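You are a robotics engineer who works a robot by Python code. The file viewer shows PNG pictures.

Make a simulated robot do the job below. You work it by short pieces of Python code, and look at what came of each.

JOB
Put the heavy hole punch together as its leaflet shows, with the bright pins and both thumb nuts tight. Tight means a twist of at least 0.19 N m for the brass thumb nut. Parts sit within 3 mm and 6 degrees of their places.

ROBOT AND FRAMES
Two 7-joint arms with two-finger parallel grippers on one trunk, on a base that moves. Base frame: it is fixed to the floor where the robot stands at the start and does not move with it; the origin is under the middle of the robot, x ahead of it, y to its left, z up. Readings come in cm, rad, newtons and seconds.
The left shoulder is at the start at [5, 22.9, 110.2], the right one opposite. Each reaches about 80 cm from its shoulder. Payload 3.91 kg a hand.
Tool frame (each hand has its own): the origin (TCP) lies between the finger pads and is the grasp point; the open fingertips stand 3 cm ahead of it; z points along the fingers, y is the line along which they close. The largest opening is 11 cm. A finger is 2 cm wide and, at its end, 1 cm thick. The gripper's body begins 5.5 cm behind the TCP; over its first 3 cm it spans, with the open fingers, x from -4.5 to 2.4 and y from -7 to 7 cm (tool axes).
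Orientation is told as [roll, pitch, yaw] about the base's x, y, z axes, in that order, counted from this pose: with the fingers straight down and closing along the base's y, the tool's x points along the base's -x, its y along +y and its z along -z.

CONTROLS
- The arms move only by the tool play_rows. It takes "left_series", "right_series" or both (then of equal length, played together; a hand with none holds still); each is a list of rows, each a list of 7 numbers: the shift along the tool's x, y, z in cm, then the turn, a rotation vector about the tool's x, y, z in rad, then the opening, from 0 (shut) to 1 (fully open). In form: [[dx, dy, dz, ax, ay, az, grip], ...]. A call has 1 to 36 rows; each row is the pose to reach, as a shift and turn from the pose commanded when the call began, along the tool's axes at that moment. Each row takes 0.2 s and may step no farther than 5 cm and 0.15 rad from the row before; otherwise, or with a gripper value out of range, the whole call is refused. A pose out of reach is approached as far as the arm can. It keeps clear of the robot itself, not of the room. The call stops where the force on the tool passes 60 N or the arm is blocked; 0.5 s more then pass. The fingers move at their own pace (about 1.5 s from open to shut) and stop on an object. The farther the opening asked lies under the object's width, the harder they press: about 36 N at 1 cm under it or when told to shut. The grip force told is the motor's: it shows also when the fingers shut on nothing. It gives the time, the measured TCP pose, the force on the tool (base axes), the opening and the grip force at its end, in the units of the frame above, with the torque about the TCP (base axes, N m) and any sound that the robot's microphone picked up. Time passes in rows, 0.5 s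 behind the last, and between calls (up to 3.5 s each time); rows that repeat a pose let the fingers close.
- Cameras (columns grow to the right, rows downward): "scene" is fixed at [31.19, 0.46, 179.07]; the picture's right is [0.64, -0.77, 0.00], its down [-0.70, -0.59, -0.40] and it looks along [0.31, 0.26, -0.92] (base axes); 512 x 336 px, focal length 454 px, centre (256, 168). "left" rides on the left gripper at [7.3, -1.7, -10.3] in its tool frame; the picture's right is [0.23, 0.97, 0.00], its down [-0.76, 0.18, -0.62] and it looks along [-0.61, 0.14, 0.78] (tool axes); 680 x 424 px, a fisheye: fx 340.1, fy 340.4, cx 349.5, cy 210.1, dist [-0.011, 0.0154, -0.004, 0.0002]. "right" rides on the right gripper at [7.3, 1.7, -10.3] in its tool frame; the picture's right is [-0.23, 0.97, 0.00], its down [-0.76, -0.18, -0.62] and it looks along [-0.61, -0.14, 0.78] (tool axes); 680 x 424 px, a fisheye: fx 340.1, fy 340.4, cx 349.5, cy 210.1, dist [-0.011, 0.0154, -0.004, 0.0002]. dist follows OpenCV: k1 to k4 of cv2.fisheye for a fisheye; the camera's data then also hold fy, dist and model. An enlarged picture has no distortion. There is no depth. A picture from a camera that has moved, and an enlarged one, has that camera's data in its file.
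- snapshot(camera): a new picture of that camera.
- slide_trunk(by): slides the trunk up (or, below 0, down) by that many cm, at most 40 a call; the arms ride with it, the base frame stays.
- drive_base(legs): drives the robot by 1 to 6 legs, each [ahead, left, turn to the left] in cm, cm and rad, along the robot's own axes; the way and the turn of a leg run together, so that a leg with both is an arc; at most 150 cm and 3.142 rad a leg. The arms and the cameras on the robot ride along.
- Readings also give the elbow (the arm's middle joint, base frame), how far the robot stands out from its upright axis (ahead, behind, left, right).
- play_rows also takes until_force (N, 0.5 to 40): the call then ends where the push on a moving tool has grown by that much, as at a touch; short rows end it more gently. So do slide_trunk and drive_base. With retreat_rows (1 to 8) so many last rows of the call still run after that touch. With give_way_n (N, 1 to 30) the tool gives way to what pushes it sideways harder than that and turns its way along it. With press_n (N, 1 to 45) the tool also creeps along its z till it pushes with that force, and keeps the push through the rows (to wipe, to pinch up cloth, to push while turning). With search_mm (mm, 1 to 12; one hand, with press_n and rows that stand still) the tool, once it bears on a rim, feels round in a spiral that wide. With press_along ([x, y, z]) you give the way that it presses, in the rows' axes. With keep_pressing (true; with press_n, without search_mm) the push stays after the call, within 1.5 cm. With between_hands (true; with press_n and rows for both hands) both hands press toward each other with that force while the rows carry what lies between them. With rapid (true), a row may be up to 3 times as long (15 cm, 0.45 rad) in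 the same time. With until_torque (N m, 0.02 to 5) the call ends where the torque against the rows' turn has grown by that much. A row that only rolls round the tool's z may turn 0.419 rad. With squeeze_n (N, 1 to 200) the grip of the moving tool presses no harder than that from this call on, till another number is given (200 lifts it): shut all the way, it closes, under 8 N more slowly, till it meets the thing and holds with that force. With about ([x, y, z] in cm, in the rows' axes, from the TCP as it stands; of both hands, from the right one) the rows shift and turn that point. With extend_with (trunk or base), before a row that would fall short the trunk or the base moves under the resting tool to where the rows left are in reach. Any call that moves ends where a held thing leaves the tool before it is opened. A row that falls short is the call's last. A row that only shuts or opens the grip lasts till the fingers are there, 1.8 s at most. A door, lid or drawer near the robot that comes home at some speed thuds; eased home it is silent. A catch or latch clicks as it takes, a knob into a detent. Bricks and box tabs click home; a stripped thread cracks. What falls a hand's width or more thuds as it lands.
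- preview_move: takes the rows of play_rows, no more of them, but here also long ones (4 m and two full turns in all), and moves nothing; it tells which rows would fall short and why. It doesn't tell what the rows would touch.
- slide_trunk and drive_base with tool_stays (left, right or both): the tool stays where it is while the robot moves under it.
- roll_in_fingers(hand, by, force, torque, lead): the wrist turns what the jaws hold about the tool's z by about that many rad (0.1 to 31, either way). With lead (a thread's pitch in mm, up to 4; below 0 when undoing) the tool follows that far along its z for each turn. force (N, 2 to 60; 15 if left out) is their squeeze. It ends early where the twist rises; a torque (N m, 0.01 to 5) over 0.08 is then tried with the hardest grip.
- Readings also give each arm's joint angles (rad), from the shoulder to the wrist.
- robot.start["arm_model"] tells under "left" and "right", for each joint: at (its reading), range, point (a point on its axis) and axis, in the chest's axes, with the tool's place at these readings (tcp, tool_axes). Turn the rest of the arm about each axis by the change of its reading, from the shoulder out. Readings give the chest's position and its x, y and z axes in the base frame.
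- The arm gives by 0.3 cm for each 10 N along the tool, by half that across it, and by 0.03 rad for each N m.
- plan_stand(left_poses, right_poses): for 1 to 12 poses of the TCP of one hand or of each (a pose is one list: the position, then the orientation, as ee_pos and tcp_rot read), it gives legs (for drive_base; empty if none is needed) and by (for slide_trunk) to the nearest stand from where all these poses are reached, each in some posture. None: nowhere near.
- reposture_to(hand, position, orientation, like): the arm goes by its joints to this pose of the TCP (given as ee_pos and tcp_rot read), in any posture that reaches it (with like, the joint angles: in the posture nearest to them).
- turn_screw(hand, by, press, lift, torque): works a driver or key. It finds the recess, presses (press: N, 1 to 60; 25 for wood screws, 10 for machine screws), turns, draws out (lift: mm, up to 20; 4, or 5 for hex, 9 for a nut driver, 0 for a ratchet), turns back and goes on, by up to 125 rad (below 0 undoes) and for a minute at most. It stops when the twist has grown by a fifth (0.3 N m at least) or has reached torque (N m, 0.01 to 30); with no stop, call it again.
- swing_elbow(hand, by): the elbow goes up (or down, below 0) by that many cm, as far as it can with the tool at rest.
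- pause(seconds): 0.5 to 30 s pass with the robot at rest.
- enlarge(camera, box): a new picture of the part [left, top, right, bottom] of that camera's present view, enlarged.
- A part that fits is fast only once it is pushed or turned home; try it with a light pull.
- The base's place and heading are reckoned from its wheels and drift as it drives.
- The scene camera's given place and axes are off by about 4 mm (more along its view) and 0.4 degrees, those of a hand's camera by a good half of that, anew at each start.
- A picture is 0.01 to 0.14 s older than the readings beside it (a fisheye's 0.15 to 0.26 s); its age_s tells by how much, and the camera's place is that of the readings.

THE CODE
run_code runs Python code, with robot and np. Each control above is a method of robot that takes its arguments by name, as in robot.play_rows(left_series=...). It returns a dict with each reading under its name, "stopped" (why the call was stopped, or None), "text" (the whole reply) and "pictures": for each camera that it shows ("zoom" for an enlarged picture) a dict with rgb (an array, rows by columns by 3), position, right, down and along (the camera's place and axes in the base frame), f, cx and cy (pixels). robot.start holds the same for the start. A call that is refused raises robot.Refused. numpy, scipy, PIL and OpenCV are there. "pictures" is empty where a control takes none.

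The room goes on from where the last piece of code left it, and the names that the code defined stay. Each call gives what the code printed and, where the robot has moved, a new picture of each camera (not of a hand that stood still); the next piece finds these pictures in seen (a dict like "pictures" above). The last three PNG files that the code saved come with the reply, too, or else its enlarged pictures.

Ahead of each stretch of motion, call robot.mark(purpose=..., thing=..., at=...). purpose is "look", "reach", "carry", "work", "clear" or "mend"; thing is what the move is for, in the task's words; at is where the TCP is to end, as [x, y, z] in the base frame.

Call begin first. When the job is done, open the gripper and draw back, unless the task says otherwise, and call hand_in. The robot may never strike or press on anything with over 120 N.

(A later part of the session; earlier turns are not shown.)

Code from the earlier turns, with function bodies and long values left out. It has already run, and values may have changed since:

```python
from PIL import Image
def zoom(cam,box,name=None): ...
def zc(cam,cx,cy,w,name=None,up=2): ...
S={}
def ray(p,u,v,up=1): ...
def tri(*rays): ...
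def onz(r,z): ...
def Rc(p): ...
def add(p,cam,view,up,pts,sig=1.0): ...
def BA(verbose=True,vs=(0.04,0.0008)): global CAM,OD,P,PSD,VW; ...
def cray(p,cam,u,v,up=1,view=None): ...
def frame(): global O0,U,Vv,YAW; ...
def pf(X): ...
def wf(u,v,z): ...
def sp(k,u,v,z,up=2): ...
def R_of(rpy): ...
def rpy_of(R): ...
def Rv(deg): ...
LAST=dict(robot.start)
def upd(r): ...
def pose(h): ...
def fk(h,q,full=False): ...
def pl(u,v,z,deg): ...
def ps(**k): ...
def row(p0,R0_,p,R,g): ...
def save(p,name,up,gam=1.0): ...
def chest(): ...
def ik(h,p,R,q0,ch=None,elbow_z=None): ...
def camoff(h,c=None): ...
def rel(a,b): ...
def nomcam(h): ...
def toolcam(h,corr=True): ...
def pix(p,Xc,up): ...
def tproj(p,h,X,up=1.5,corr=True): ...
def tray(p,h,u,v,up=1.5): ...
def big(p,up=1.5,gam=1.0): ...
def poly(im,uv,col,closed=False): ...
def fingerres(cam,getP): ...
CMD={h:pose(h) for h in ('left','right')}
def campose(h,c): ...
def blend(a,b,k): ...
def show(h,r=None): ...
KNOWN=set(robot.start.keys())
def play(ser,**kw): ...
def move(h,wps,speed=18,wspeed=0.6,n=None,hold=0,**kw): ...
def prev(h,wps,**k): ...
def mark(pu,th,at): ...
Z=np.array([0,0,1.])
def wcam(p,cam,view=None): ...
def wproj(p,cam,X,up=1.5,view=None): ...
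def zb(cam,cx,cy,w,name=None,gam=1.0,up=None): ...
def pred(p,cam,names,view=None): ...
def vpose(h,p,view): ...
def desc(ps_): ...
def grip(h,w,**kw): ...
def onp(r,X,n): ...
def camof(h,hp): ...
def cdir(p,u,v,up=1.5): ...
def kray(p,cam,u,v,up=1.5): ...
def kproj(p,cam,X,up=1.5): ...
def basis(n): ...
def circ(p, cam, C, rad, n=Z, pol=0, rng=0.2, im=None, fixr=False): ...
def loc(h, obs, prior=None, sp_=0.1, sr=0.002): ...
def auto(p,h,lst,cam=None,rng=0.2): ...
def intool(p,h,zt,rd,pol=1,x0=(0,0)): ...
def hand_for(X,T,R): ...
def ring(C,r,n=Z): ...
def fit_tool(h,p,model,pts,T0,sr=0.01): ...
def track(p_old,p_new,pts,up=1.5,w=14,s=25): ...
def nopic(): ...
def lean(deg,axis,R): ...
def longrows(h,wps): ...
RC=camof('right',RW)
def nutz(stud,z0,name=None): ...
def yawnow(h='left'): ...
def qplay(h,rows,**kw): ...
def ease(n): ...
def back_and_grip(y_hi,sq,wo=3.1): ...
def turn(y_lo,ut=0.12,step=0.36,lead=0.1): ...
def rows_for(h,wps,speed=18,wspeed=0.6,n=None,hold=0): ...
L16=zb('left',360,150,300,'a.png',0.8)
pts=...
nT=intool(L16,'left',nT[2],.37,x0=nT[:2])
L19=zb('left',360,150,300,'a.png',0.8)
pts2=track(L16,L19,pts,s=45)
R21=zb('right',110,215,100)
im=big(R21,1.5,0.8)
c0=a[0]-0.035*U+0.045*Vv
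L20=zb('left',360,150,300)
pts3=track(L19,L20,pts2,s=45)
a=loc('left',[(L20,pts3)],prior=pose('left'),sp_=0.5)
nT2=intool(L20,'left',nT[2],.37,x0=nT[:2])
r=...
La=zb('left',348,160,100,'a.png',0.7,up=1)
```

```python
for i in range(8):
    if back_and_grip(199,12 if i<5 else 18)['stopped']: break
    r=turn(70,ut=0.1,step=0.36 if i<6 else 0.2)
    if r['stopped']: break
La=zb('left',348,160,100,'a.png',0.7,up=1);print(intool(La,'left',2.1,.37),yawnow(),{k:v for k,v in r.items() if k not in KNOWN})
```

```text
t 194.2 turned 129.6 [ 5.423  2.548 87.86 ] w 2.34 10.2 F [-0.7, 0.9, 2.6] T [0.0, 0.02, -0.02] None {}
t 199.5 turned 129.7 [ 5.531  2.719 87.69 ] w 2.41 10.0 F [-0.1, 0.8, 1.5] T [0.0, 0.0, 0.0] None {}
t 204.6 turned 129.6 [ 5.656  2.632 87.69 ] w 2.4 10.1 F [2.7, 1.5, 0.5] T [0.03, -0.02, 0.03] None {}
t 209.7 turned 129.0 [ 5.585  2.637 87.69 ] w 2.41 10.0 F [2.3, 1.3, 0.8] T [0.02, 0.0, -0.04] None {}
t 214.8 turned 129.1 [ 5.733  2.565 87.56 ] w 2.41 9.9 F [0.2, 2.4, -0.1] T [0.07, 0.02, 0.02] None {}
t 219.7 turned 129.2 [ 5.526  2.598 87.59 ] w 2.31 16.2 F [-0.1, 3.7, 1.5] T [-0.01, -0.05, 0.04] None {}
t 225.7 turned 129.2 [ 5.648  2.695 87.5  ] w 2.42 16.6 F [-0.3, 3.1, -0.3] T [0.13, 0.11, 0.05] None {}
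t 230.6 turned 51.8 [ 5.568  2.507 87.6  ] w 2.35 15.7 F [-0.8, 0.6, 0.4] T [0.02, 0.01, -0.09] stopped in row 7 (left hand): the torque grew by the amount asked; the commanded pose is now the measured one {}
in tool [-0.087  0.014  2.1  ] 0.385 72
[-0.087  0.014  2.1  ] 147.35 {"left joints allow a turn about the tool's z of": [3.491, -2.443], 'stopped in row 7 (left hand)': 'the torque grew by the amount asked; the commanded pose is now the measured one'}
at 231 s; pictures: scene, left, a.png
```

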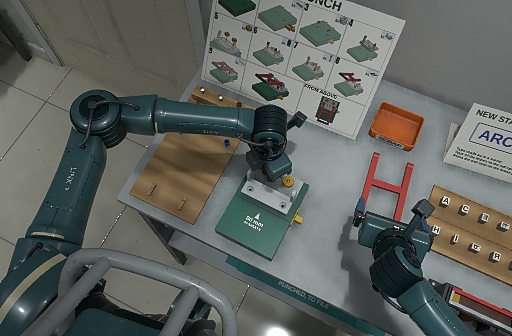

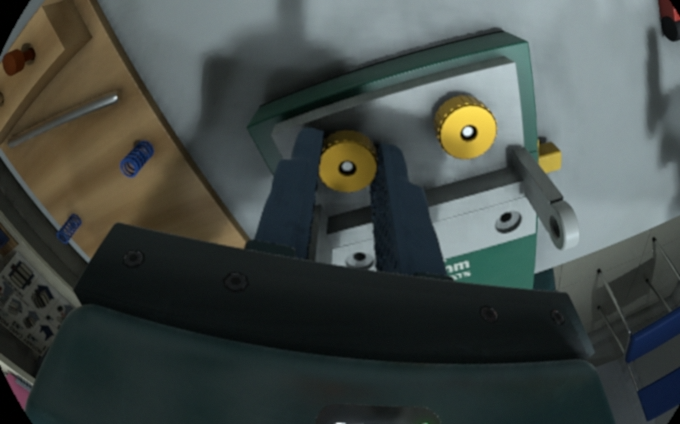

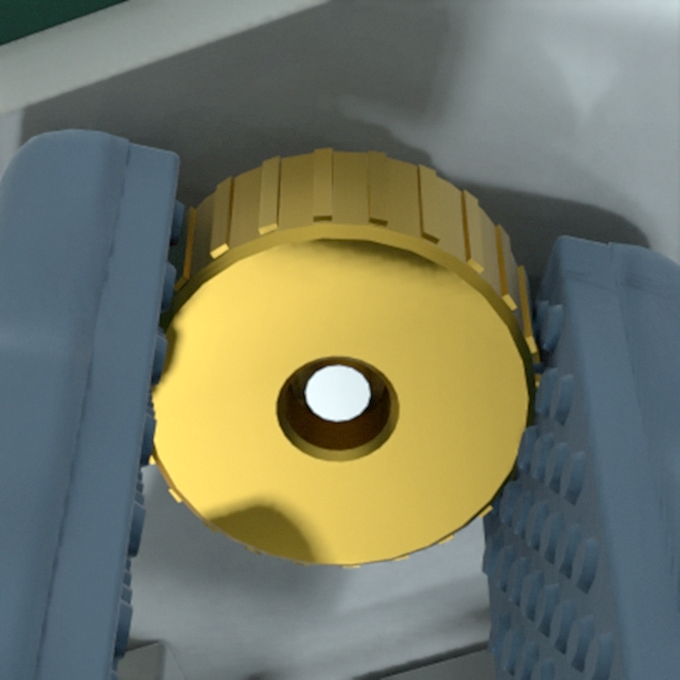

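```python
y0=yawnow()
r=qplay('left',[[0,0,0,0,0,0,0]]+[[0,0,0,0,0,0.035*k,0] for k in range(1,25)],until_torque=0.33,squeeze_n=200);print(r['left_wrist_torque'],r['stopped'],y0-yawnow(),r['left_width'],r['left_gripper_force'],[k for k in r if k not in KNOWN])
Lb=zb('left',348,160,100,'a.png',0.7,up=1)
if r['stopped']:
    r=qplay('left',[[0,0,0,0,0,0.018,0]]+[[0,0,0,0,0,0.036,0]]*2,until_torque=0.55);print(r['left_wrist_torque'],r['stopped'],y0-yawnow(),r['left_width'],[k for k in r if k not in KNOWN])
    Lc=zb('left',348,160,100,'b.png',0.7,up=1)
```

```text
[-0.06, 0.04, -0.07] stopped in row 11 (left hand): the torque grew by the amount asked; the commanded pose is now the measured one 17.98999999999998 2.29 35.1 ["left joints allow a turn about the tool's z of", 'stopped in row 11 (left hand)']
[-0.04, 0.03, 0.26] None 19.139999999999986 2.29 ["left joints allow a turn about the tool's z of"]
at 237 s; pictures: scene, left, a.png, b.png
```

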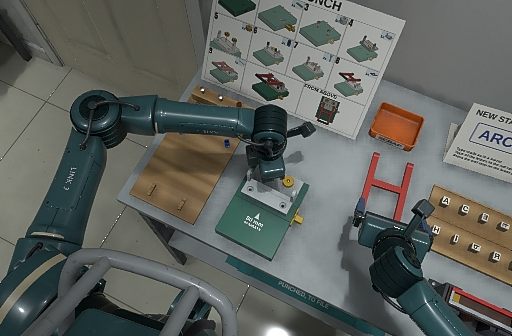

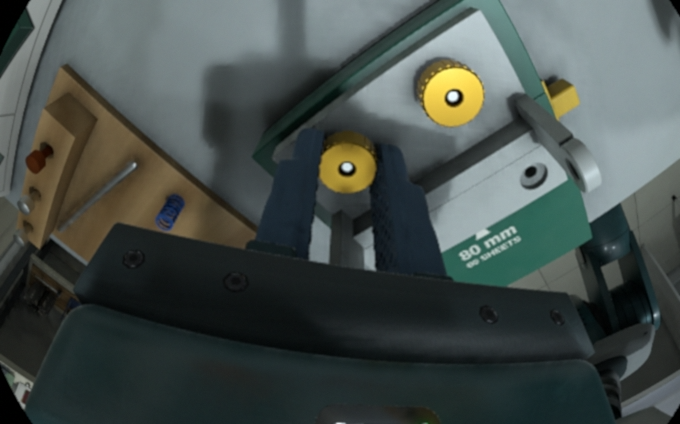

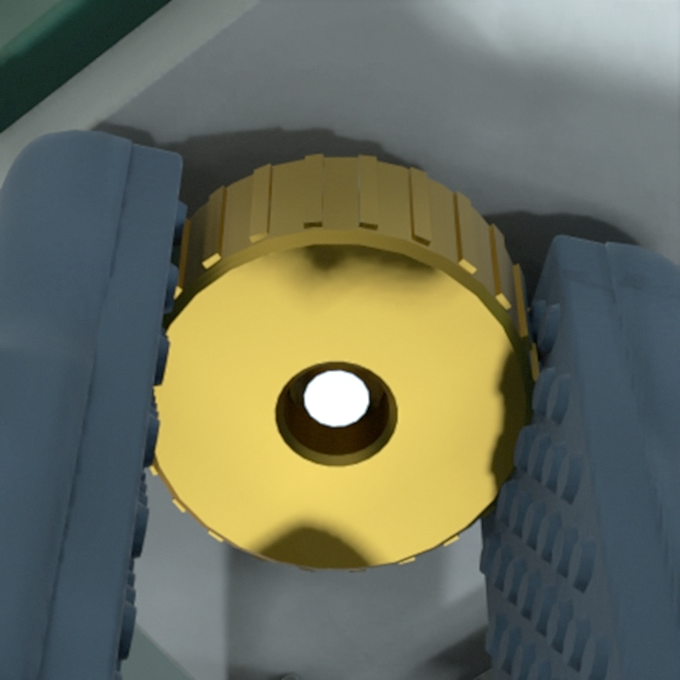

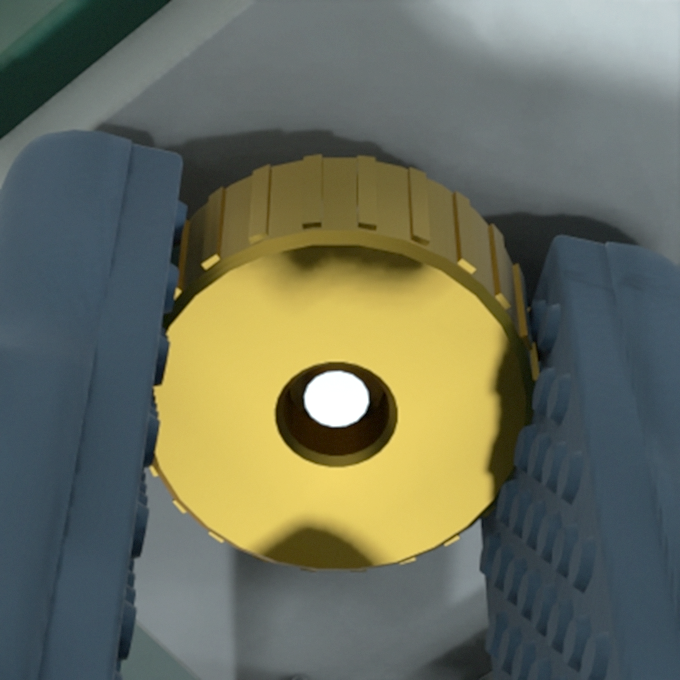

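```python
r=qplay('left',[[0,0,0,0,0,0.025*k,0] for k in (1,2,3,3)],until_torque=0.25);print(r['left_wrist_torque'],r['stopped'],y0-yawnow(),r['left_width'],[k for k in r if k not in KNOWN])
Lc=zb('left',348,160,100,'b.png',0.7,up=1)
Ls=zb('left',120,170,200,'a.png',0.7)
```

```text
[0.09, -0.19, 0.24] None 23.659999999999997 2.32 ["left joints allow a turn about the tool's z of"]
at 239 s; pictures: scene, left, b.png, a.png
```

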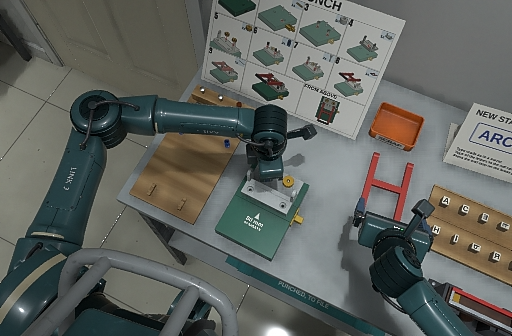

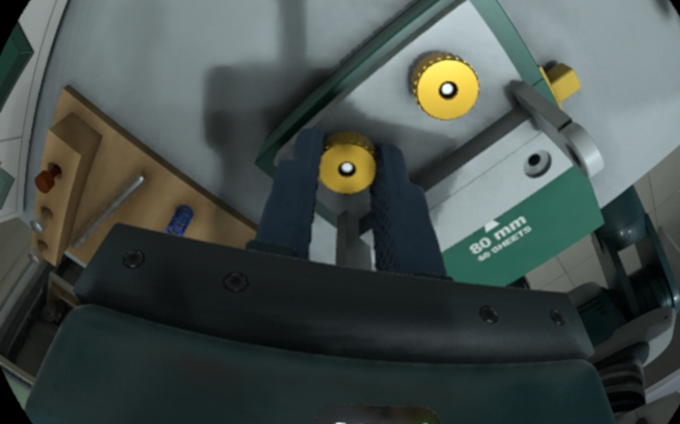

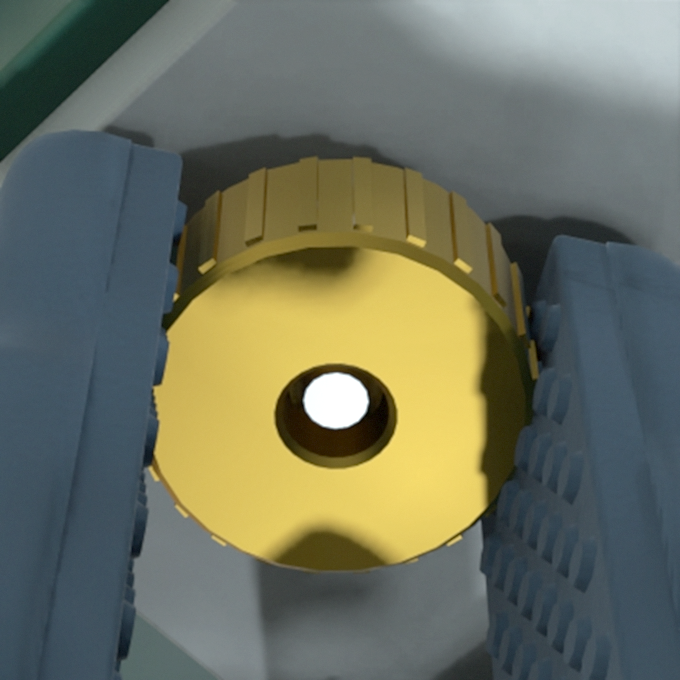

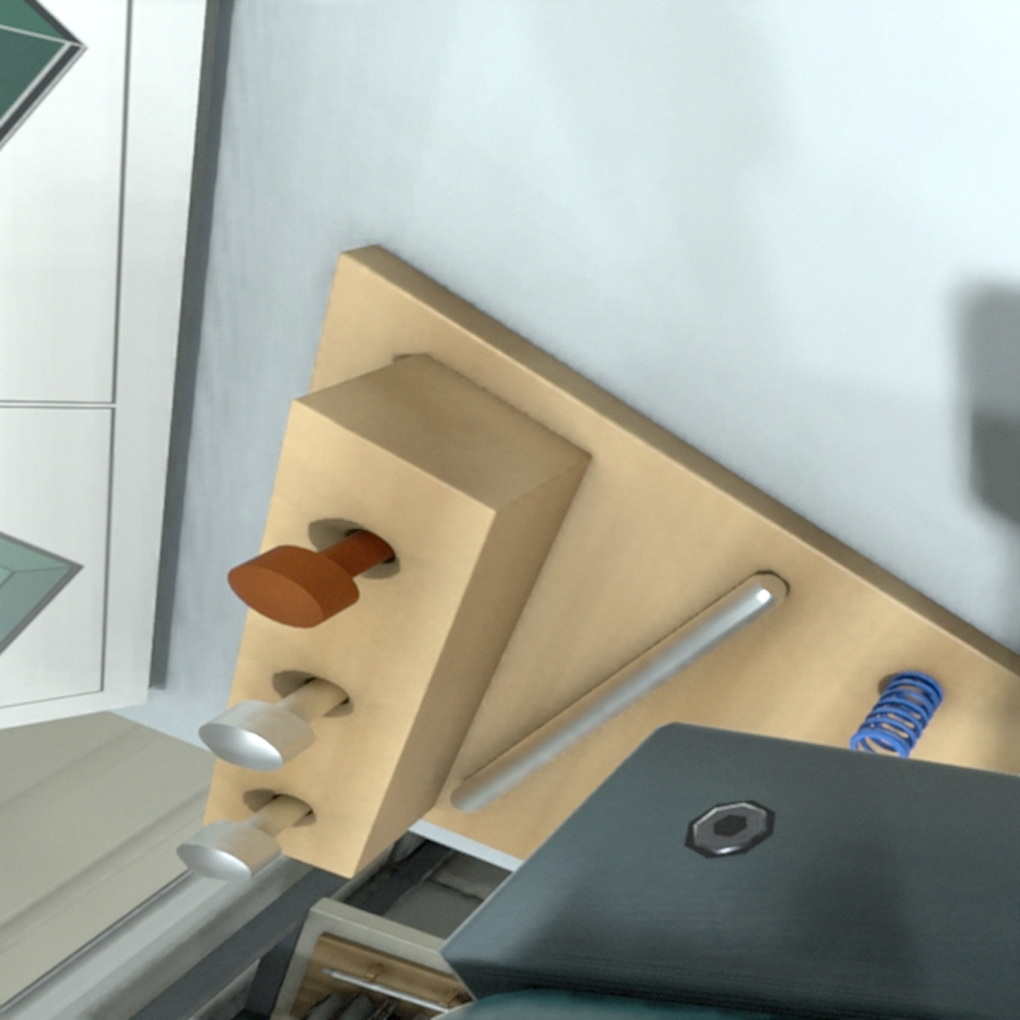

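```python
for i in range(4):
    r=qplay('left',[[0,0,0,0,0,0.035*k,0] for k in (1,2,3,4)],until_torque=0.22);print(r['left_wrist_torque'],r['left_ft_force'],r['stopped'],round(y0-yawnow(),1),r['left_width'],[k for k in r if k not in KNOWN][1:])
    if r['stopped'] or r['left_wrist_torque'][2]>0.32: break
Lc=zb('left',348,160,100,'b.png',0.7,up=1)
```

```text
[0.01, -0.01, -0.11] [0.0, -0.5, -0.6] stopped in row 3 (left hand): the torque grew by the amount asked; the commanded pose is now the measured one 26.4 2.32 ['stopped in row 3 (left hand)']
at 240 s; pictures: scene, b.png
```

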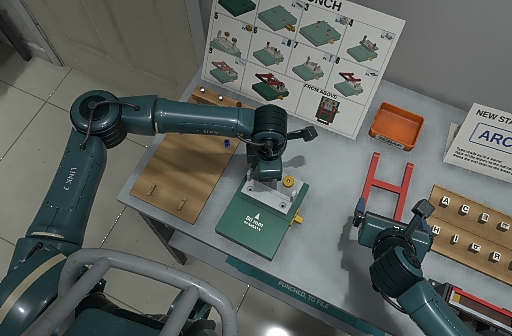

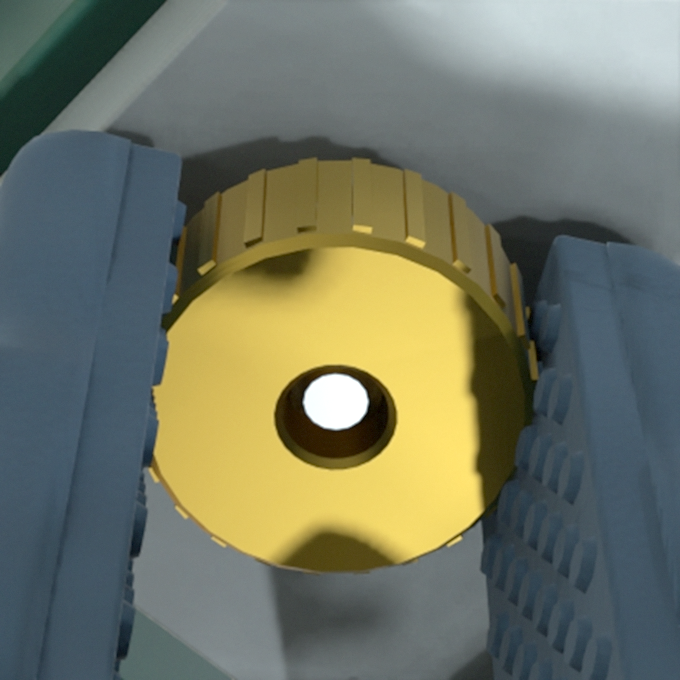

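```python
CMD['left']=(wf(5.6,2.6,87.55),blend(pose('left'),campose('left',Lc),0.5)[1])
mark('clear','brass thumb nut',wf(5.6,2.6,94))
r=grip('left',3.4)
gS=P['sprB']+Z*(3.1-1.25)
mark('reach','spring',gS)
r=move('left',[(wf(5.9,2.7,93.8),),(wf(8.3,12,92.5),Rv(75),2.6),(gS+Z*2.6,Rv(60),2.6)],speed=14)
L13=zb('left',348,150,270,'a.png',0.8);pred(L13,'left',['sprA','sprB','rodR','pbFR'])
L14=zb('left',348,150,80,'b.png',0.7);pred(L14,'left',['sprB'])
S['b6']=zb('scene',276,188,85,'c.png')
sc=wcam(S['b6'],'scene')
for n in ('ks1','ks2'): print(n,pf(P[n]),pf(circ(S['b6'],sc,P[n],0.77,pol=1,rng=0.4)[0]))
```

```text
left meas [ 5.611  2.468 87.59 ] rot [ -0.06   0.   121.57] cmd [ 5.6   2.6  87.55] w 3.4 gf 0.0 F [0.3, 1.1, -0.1] T [0.03, 0.02, -0.02] q [1.567, 0.473, -1.637, 1.536, -1.571, 1.503, 0.131]
stopped: None {'left_mean force': [0.31, 0.32, -0.48], 'right_mean force': [-0.08, 0.46, 0.12], "left joints allow a turn about the tool's z of": [3.142, -2.793]} chest z [14.44, 8.23, 108.8]
left meas [ 8.57  14.916 87.39 ] rot [ 0.   -0.11 60.55] cmd [ 8.769 14.897 87.418] w 2.68 gf 0.0 F [-0.3, 0.5, 0.0] T [0.0, -0.01, -0.01] q [1.534, 0.742, -1.595, 1.527, -1.597, 1.522, -1.213]
stopped: None {"left joints allow a turn about the tool's z of": [1.745, -4.189]} chest z [14.43, 8.22, 108.8]
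{'sprA': (759, 998), 'sprB': (505, 547), 'rodR': (269, 519), 'pbFR': (8, 638)}
{'sprB': (487, 470)}
ks1 [-0.002  3.976 85.364] [ 0.006  3.968 85.364]
ks2 [-0.013 -4.022 85.371] [-0.014 -4.026 85.371]
at 243 s; pictures: scene, left, a.png, b.png, c.png
```

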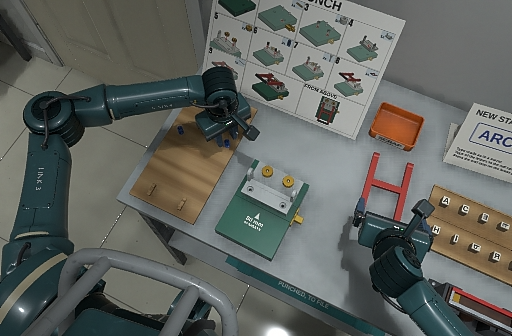

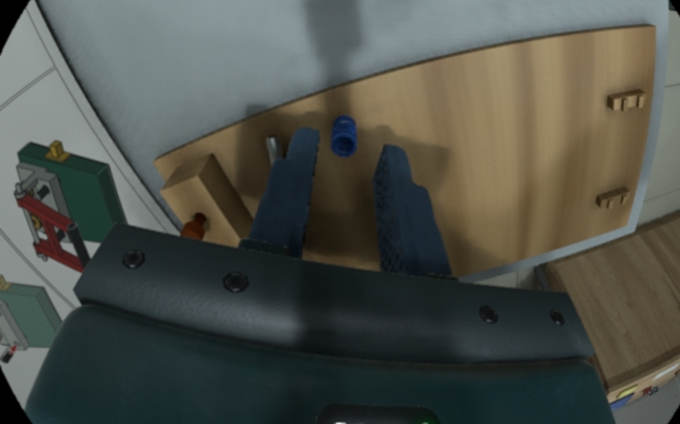

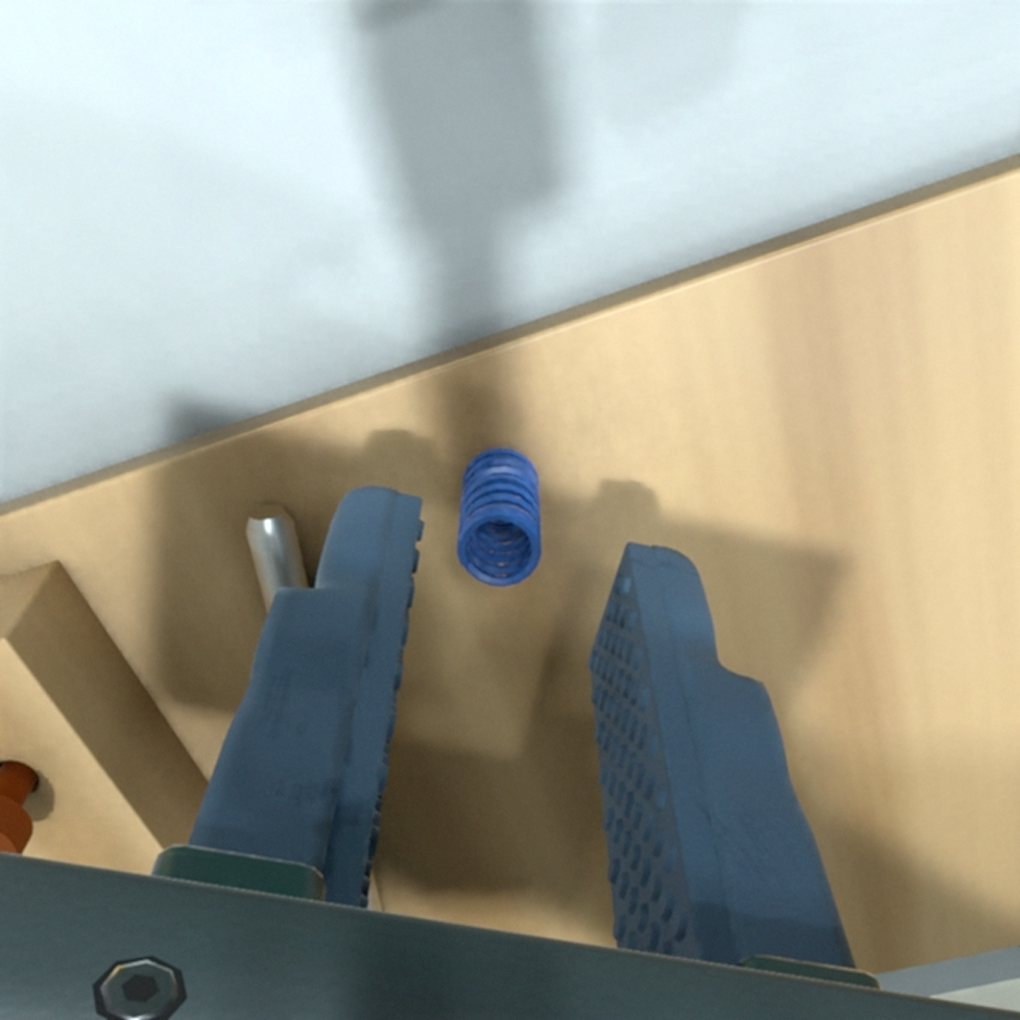

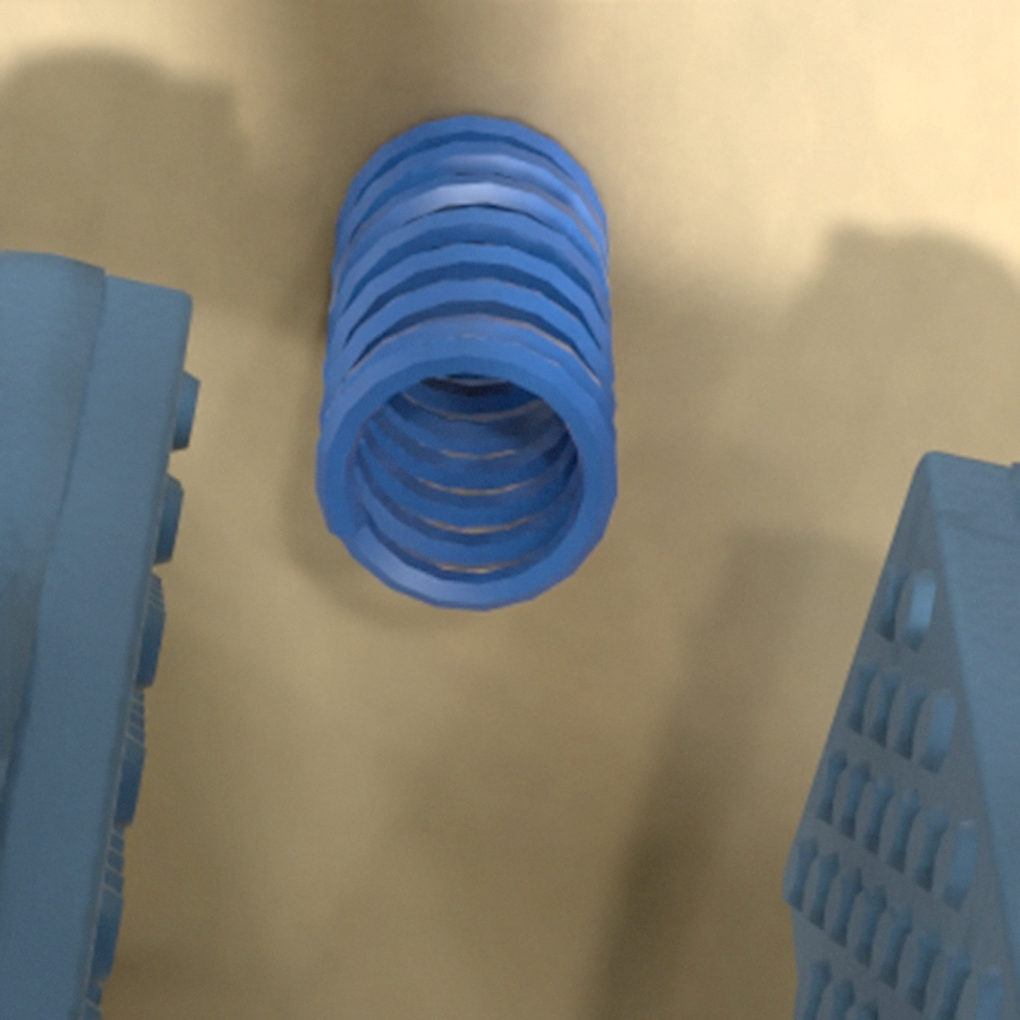

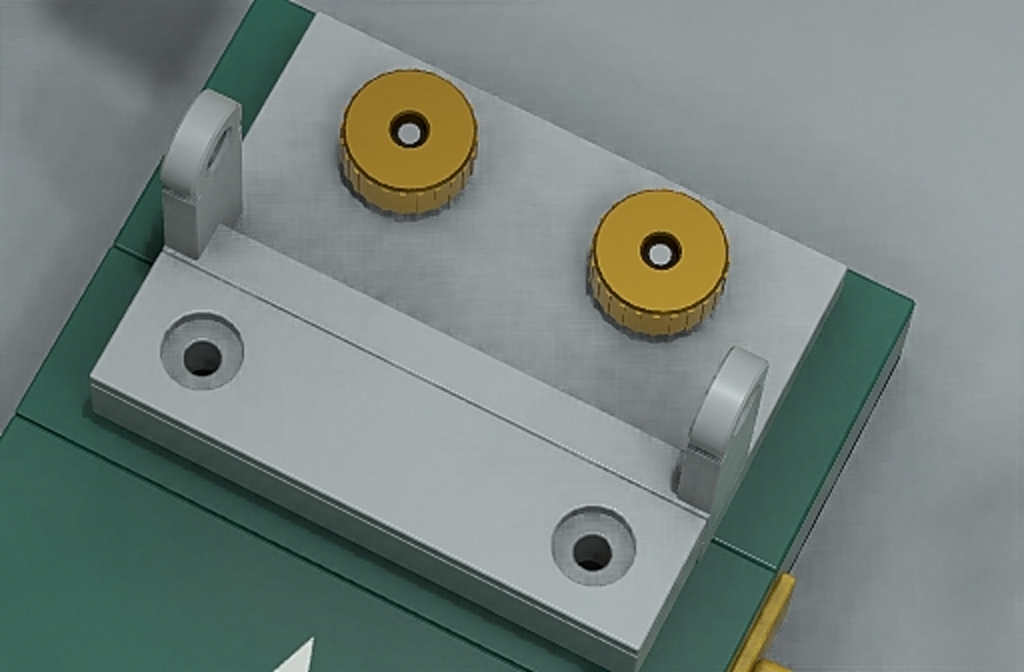

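```python
a=loc('left',[(L14,dict(sprB=(467,472))),(L13,dict(pbFR=(6,638)))])
CMD['left']=(a[0],blend(CMD['left'],a,0.7)[1])
r=move('left',[(gS,Rv(60),2.3)],speed=6)
r=grip('left',0,squeeze_n=9)
L15=zb('left',348,160,80,'b.png',0.7,up=1)
assert 1.0<LAST['left_width']<1.4
SH=2.42;sT=np.array([0,0,1.85]);ZF=P['ks2'][2]-0.4
tg=hand_for(P['ks2']+Z*SH,sT,Rv(-12))
mark('carry','spring',tg-0.4*Z)
r=move('left',[(gS+Z*5,),(wf(4.5,9,95.3),Rv(35)),(wf(-0.3,-3.3,94.8),Rv(-8)),(tg+Z*0.7,Rv(-12))],speed=14)
L16=zb('left',380,150,300,'a.png',0.8);pred(L16,'left',['ks1','ks2','kf1','kf2','stL','stR','lnRR','lnFR','tri','triL','triR'])
R21=zb('right',120,255,70,'c.png',0.8)
```

```text
loc (array([ 8.522, 14.693, 87.501]), array([-0.02, -0.08, 60.27])) res [0.7 1.1] cmd [ 8.769 14.897 87.418]
left meas [ 8.745 15.114 84.77 ] rot [ 0.   -0.11 60.66] cmd [ 8.769 14.897 84.818] w 2.31 gf 0.2 F [-0.4, 0.5, -0.1] T [0.01, 0.0, 0.0] q [1.491, 0.737, -1.611, 1.508, -1.627, 1.473, -1.223]
stopped: None {"left joints allow a turn about the tool's z of": [1.745, -4.189]} chest z [14.43, 8.23, 108.8]
left meas [ 8.772 15.099 84.77 ] rot [-0.06 -0.11 60.09] cmd [ 8.769 14.897 84.818] w 1.22 gf 10.4 F [-0.3, -0.8, -0.3] T [-0.01, 0.0, -0.01] q [1.489, 0.737, -1.611, 1.506, -1.627, 1.473, -1.23]
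stopped: None {'left_mean force': [-0.06, 0.23, -0.01], 'right_mean force': [-0.01, -0.06, 0.08], "left joints allow a turn about the tool's z of": [1.745, -4.189]} chest z [14.44, 8.23, 108.8]
left meas [ 0.279 -3.909 90.09 ] rot [ -0.06  -0.23 -11.59] cmd [-0.013 -4.022 90.341] w 1.23 gf 10.5 F [-0.1, -0.2, -0.1] T [0.03, -0.06, 0.02] q [1.587, 0.344, -1.578, 1.637, -1.559, 1.567, -1.963]
stopped: None {"left joints allow a turn about the tool's z of": [1.047, -4.887]} chest z [14.44, 8.22, 108.8]
{'ks1': (833, 535), 'ks2': (379, 524), 'kf1': (952, 461), 'kf2': (286, 445), 'stL': (682, 773), 'stR': (442, 768), 'lnRR': (239, 557), 'lnFR': (223, 365), 'tri': (612, 301), 'triL': (659, 209), 'triR': (598, 206)}
at 250 s; pictures: scene, left, b.png, a.png, c.png
```

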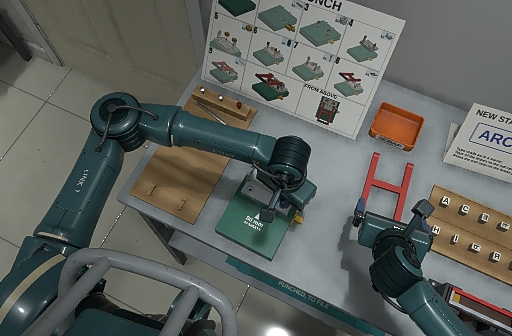

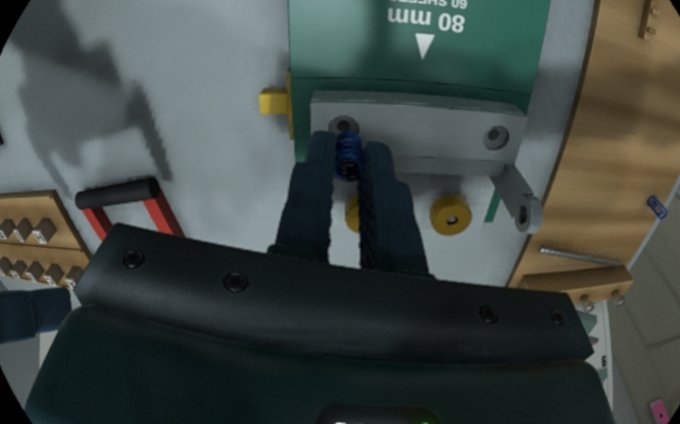

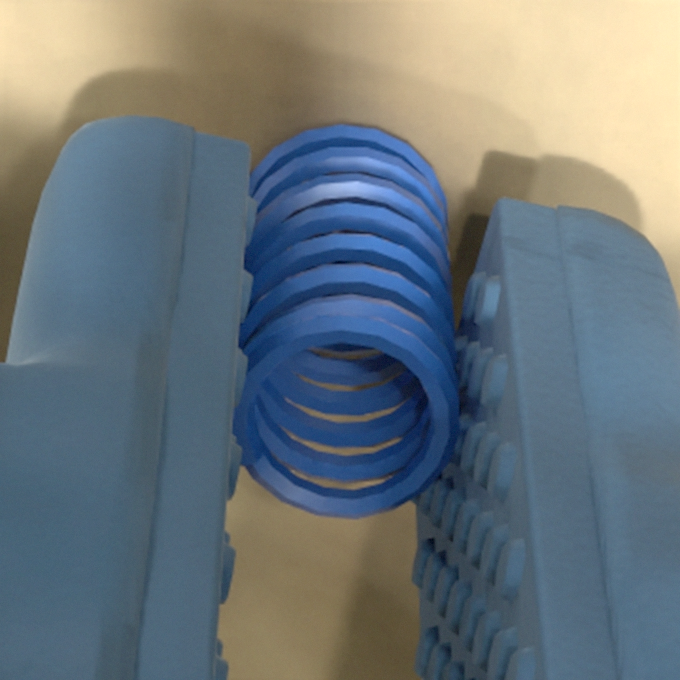

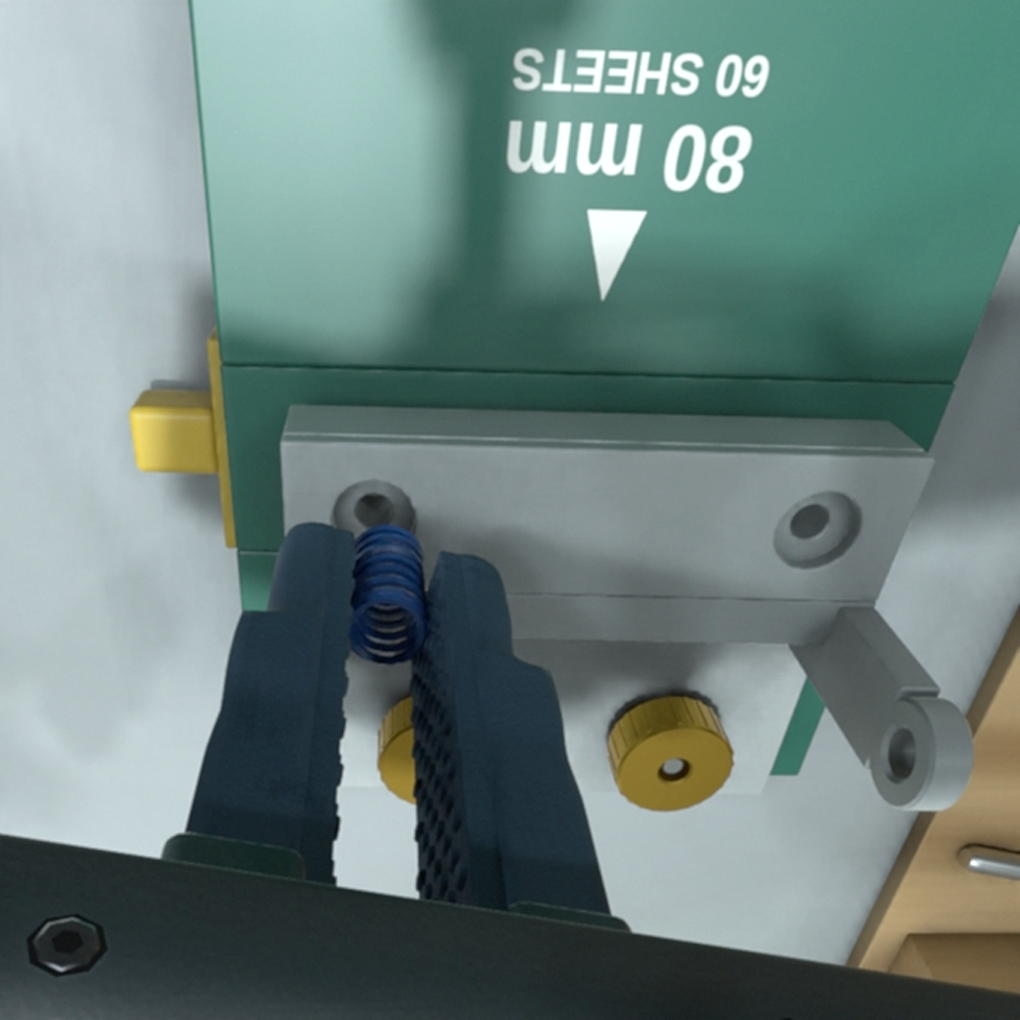

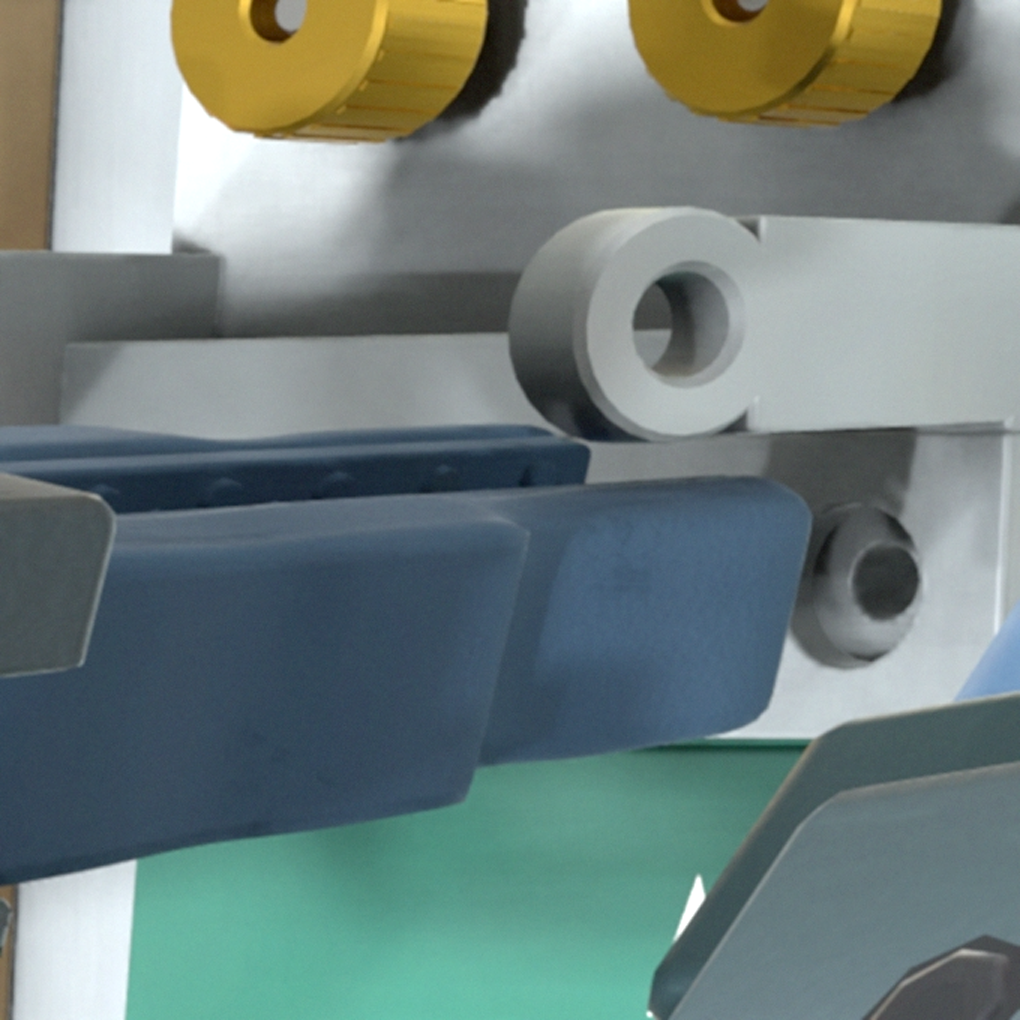

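```python
P['kearLi']=P['kearL']-0.64*Vv
pts=dict(ks1=(817,529),kf1=(934,459),kf2=(280,439),stL=(674,766),lnFR=(222,365),lnFL=(954,383),lnRR=(238,550),tri=(603,302),triL=(648,211),triR=(586,209),kearLi=(900,753))
a=loc('left',[(L16,pts)],sp_=0.3);PTS_R=(L16,pts)
L17=zb('left',348,148,80);im=big(L17,1.5,0.6)
C,rr,ok=circ(L17,camof('left',a),P['ks2'],.77,pol=1,rng=0.1,im=im,fixr=True);print(pf(C),rr,ok)
print(onz(tray(L15,'left',347,420,1),1.85))
sT=onz(tray(L15,'left',347,420,1),1.85)
for dz in (0.05,SH-0.05): poly(im,kproj(L17,toolcam('left'),ring(sT+[0,0,dz],0.64)),(255,255,0))
Image.fromarray(im).save('a.png')
print('spring foot',pf(a[0]+a[1]@(sT+[0,0,SH])))
```

```text
loc (array([ 0.21 , -3.815, 90.666]), array([ -0.08,  -0.16, -11.57])) res [0.4 1.1 2.2 1.2 0.6 1.  1.5 1.1 0.7 0.3 1.3] cmd [-0.013 -4.022 90.341]
[ 0.02  -4.025 85.371] 0.77 35
[0.039 0.046 1.85 ]
spring foot [ 0.192 -3.771 86.396]
at 250 s; pictures: a.png
```

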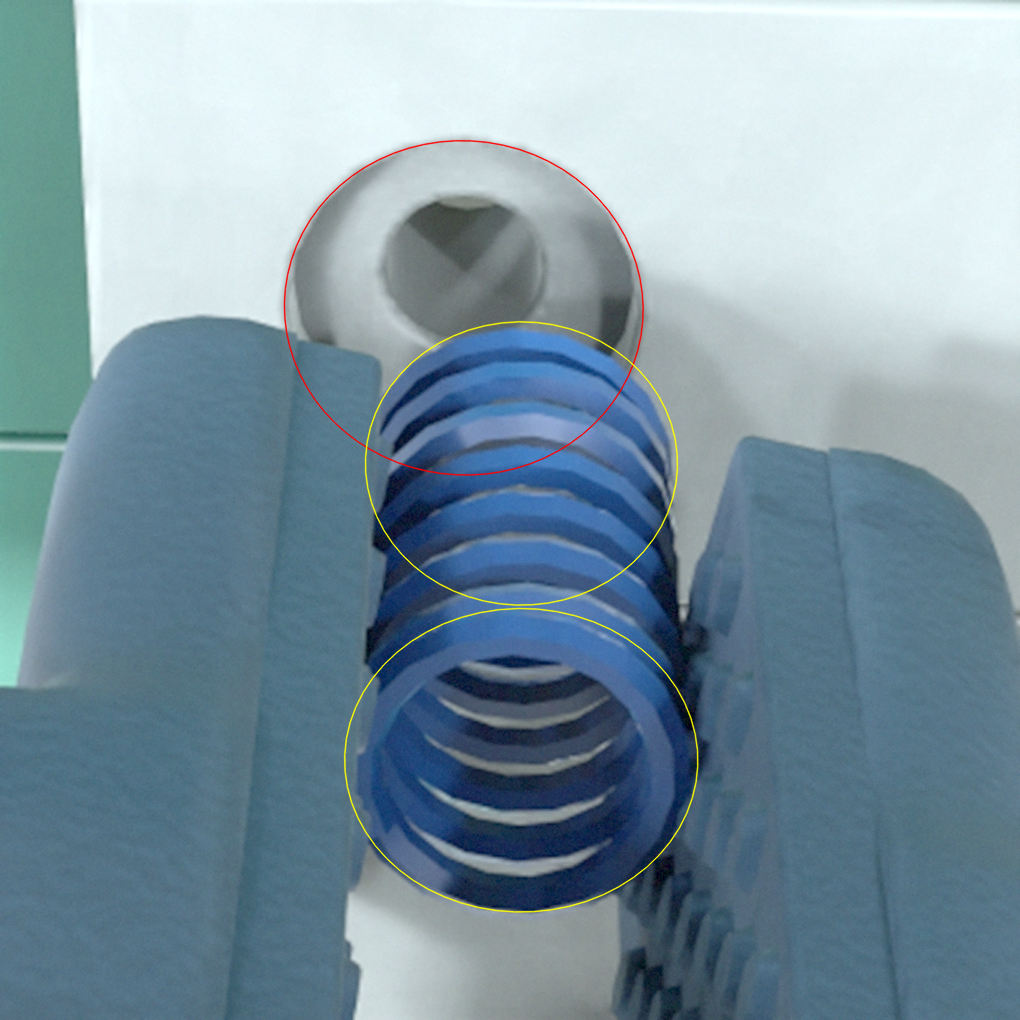

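```python
CMD['left']=(a[0],blend(CMD['left'],a,0.5)[1]);c0=a[0]-0.2*U-0.26*Vv
r=move('left',[(c0-0.5*Z,),(c0-1.6*Z,)],speed=1.2,until_force=3)
L19=zb('left',380,150,300);pts2=track(L16,L19,pts,s=50);a=loc('left',[(L19,pts2)],prior=pose('left'),sp_=0.5)
print('spring foot',pf(a[0]+a[1]@(sT+[0,0,SH])))
L17=zb('left',348,148,80,'a.png',0.6,up=1)
```

```text
left meas [ 0.038 -4.186 88.96 ] rot [ -0.06  -0.23 -11.47] cmd [ 0.038 -4.186 88.96 ] w 1.23 gf 10.0 F [-0.3, 0.1, 0.6] T [0.0, 0.03, 0.01] q [1.567, 0.337, -1.59, 1.641, -1.578, 1.55, -1.951]
stopped: stopped in row 9 (left hand): the force on the tool changed by as much as was asked; the commanded pose now lies on the row's line, as far along as the tool got {"left joints allow a turn about the tool's z of": [1.047, -4.887], 'stopped in row 9 (left hand)': "the force on the tool changed by as much as was asked; the commanded pose now lies on the row's line, as far along as the tool got"} chest z [14.38, 8.17, 108.73]
loc (array([-0.001, -4.083, 89.143]), array([ -0.13,  -0.23, -11.4 ])) res [0.9 0.6 2.2 2.1 1.1 0.8 1.7 1.4 0.5 0.4 0.9] cmd [ 0.038 -4.186 88.96 ]
spring foot [-0.016 -4.044 84.873]
at 252 s; pictures: scene, left, a.png
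```

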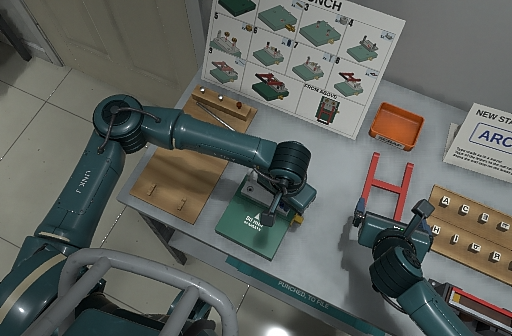

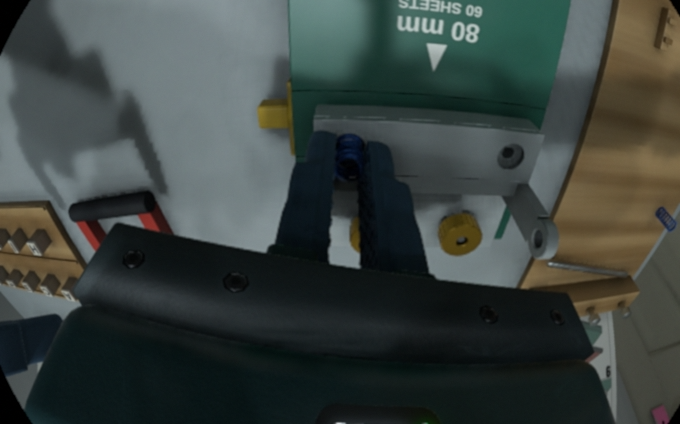

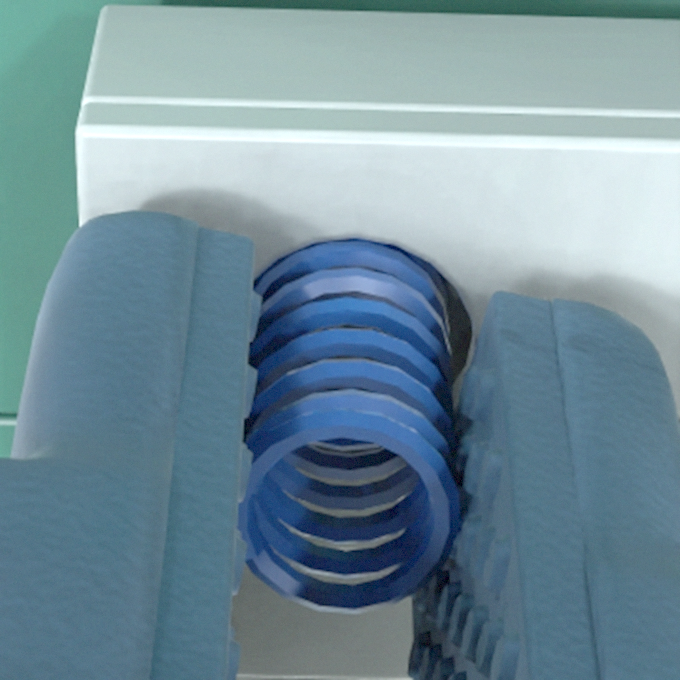

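```python
CMD['left']=a
mark('clear','spring',a[0]+Z*5)
r=grip('left',2.3)
gS=P['sprA']+Z*(3.1-1.25)
mark('reach','spring',gS)
r=move('left',[(a[0]+Z*2.5,),(a[0]+Z*5+Vv*1.0,),(wf(5,20,93),Rv(30),2.6),(gS+Z*2.6+0.1*U,Rv(40),2.6)],speed=14)
L13=zb('left',348,150,300,'a.png',0.8);pred(L13,'left',['sprA','rodR','pbFR','pbFL','bdFL'])
L14=zb('left',348,150,80,'b.png',0.7,up=1)
S['b6']=zb('scene',276,188,85,'c.png',up=1.5)
```

```text
left meas [ 0.038 -4.186 88.96 ] rot [ -0.06  -0.23 -11.59] cmd [-0.001 -4.083 89.143] w 2.33 gf 0.0 F [-0.4, -0.5, 0.4] T [-0.03, -0.01, 0.02] q [1.567, 0.337, -1.59, 1.641, -1.578, 1.55, -1.951]
stopped: None {'left_mean force': [-0.14, 0.26, 0.4], 'right_mean force': [-0.37, 0.05, -0.26], "left joints allow a turn about the tool's z of": [1.047, -4.887]} chest z [14.39, 8.17, 108.74]
left meas [ 6.881 26.524 87.35 ] rot [ 0.4   0.11 39.81] cmd [ 6.81  26.569 87.417] w 2.64 gf 0.0 F [0.0, -1.3, 0.5] T [0.04, -0.01, -0.01] q [1.546, 1.025, -1.599, 1.588, -1.585, 1.529, -1.794]
stopped: None {"left joints allow a turn about the tool's z of": [1.222, -4.712]} chest z [14.49, 8.19, 108.35]
{'sprA': (526, 536), 'rodR': (-314, 89), 'pbFR': (-552, 299), 'pbFL': (249, 857), 'bdFL': (1811, -222)}
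at 256 s; pictures: scene, left, a.png, b.png, c.png
```

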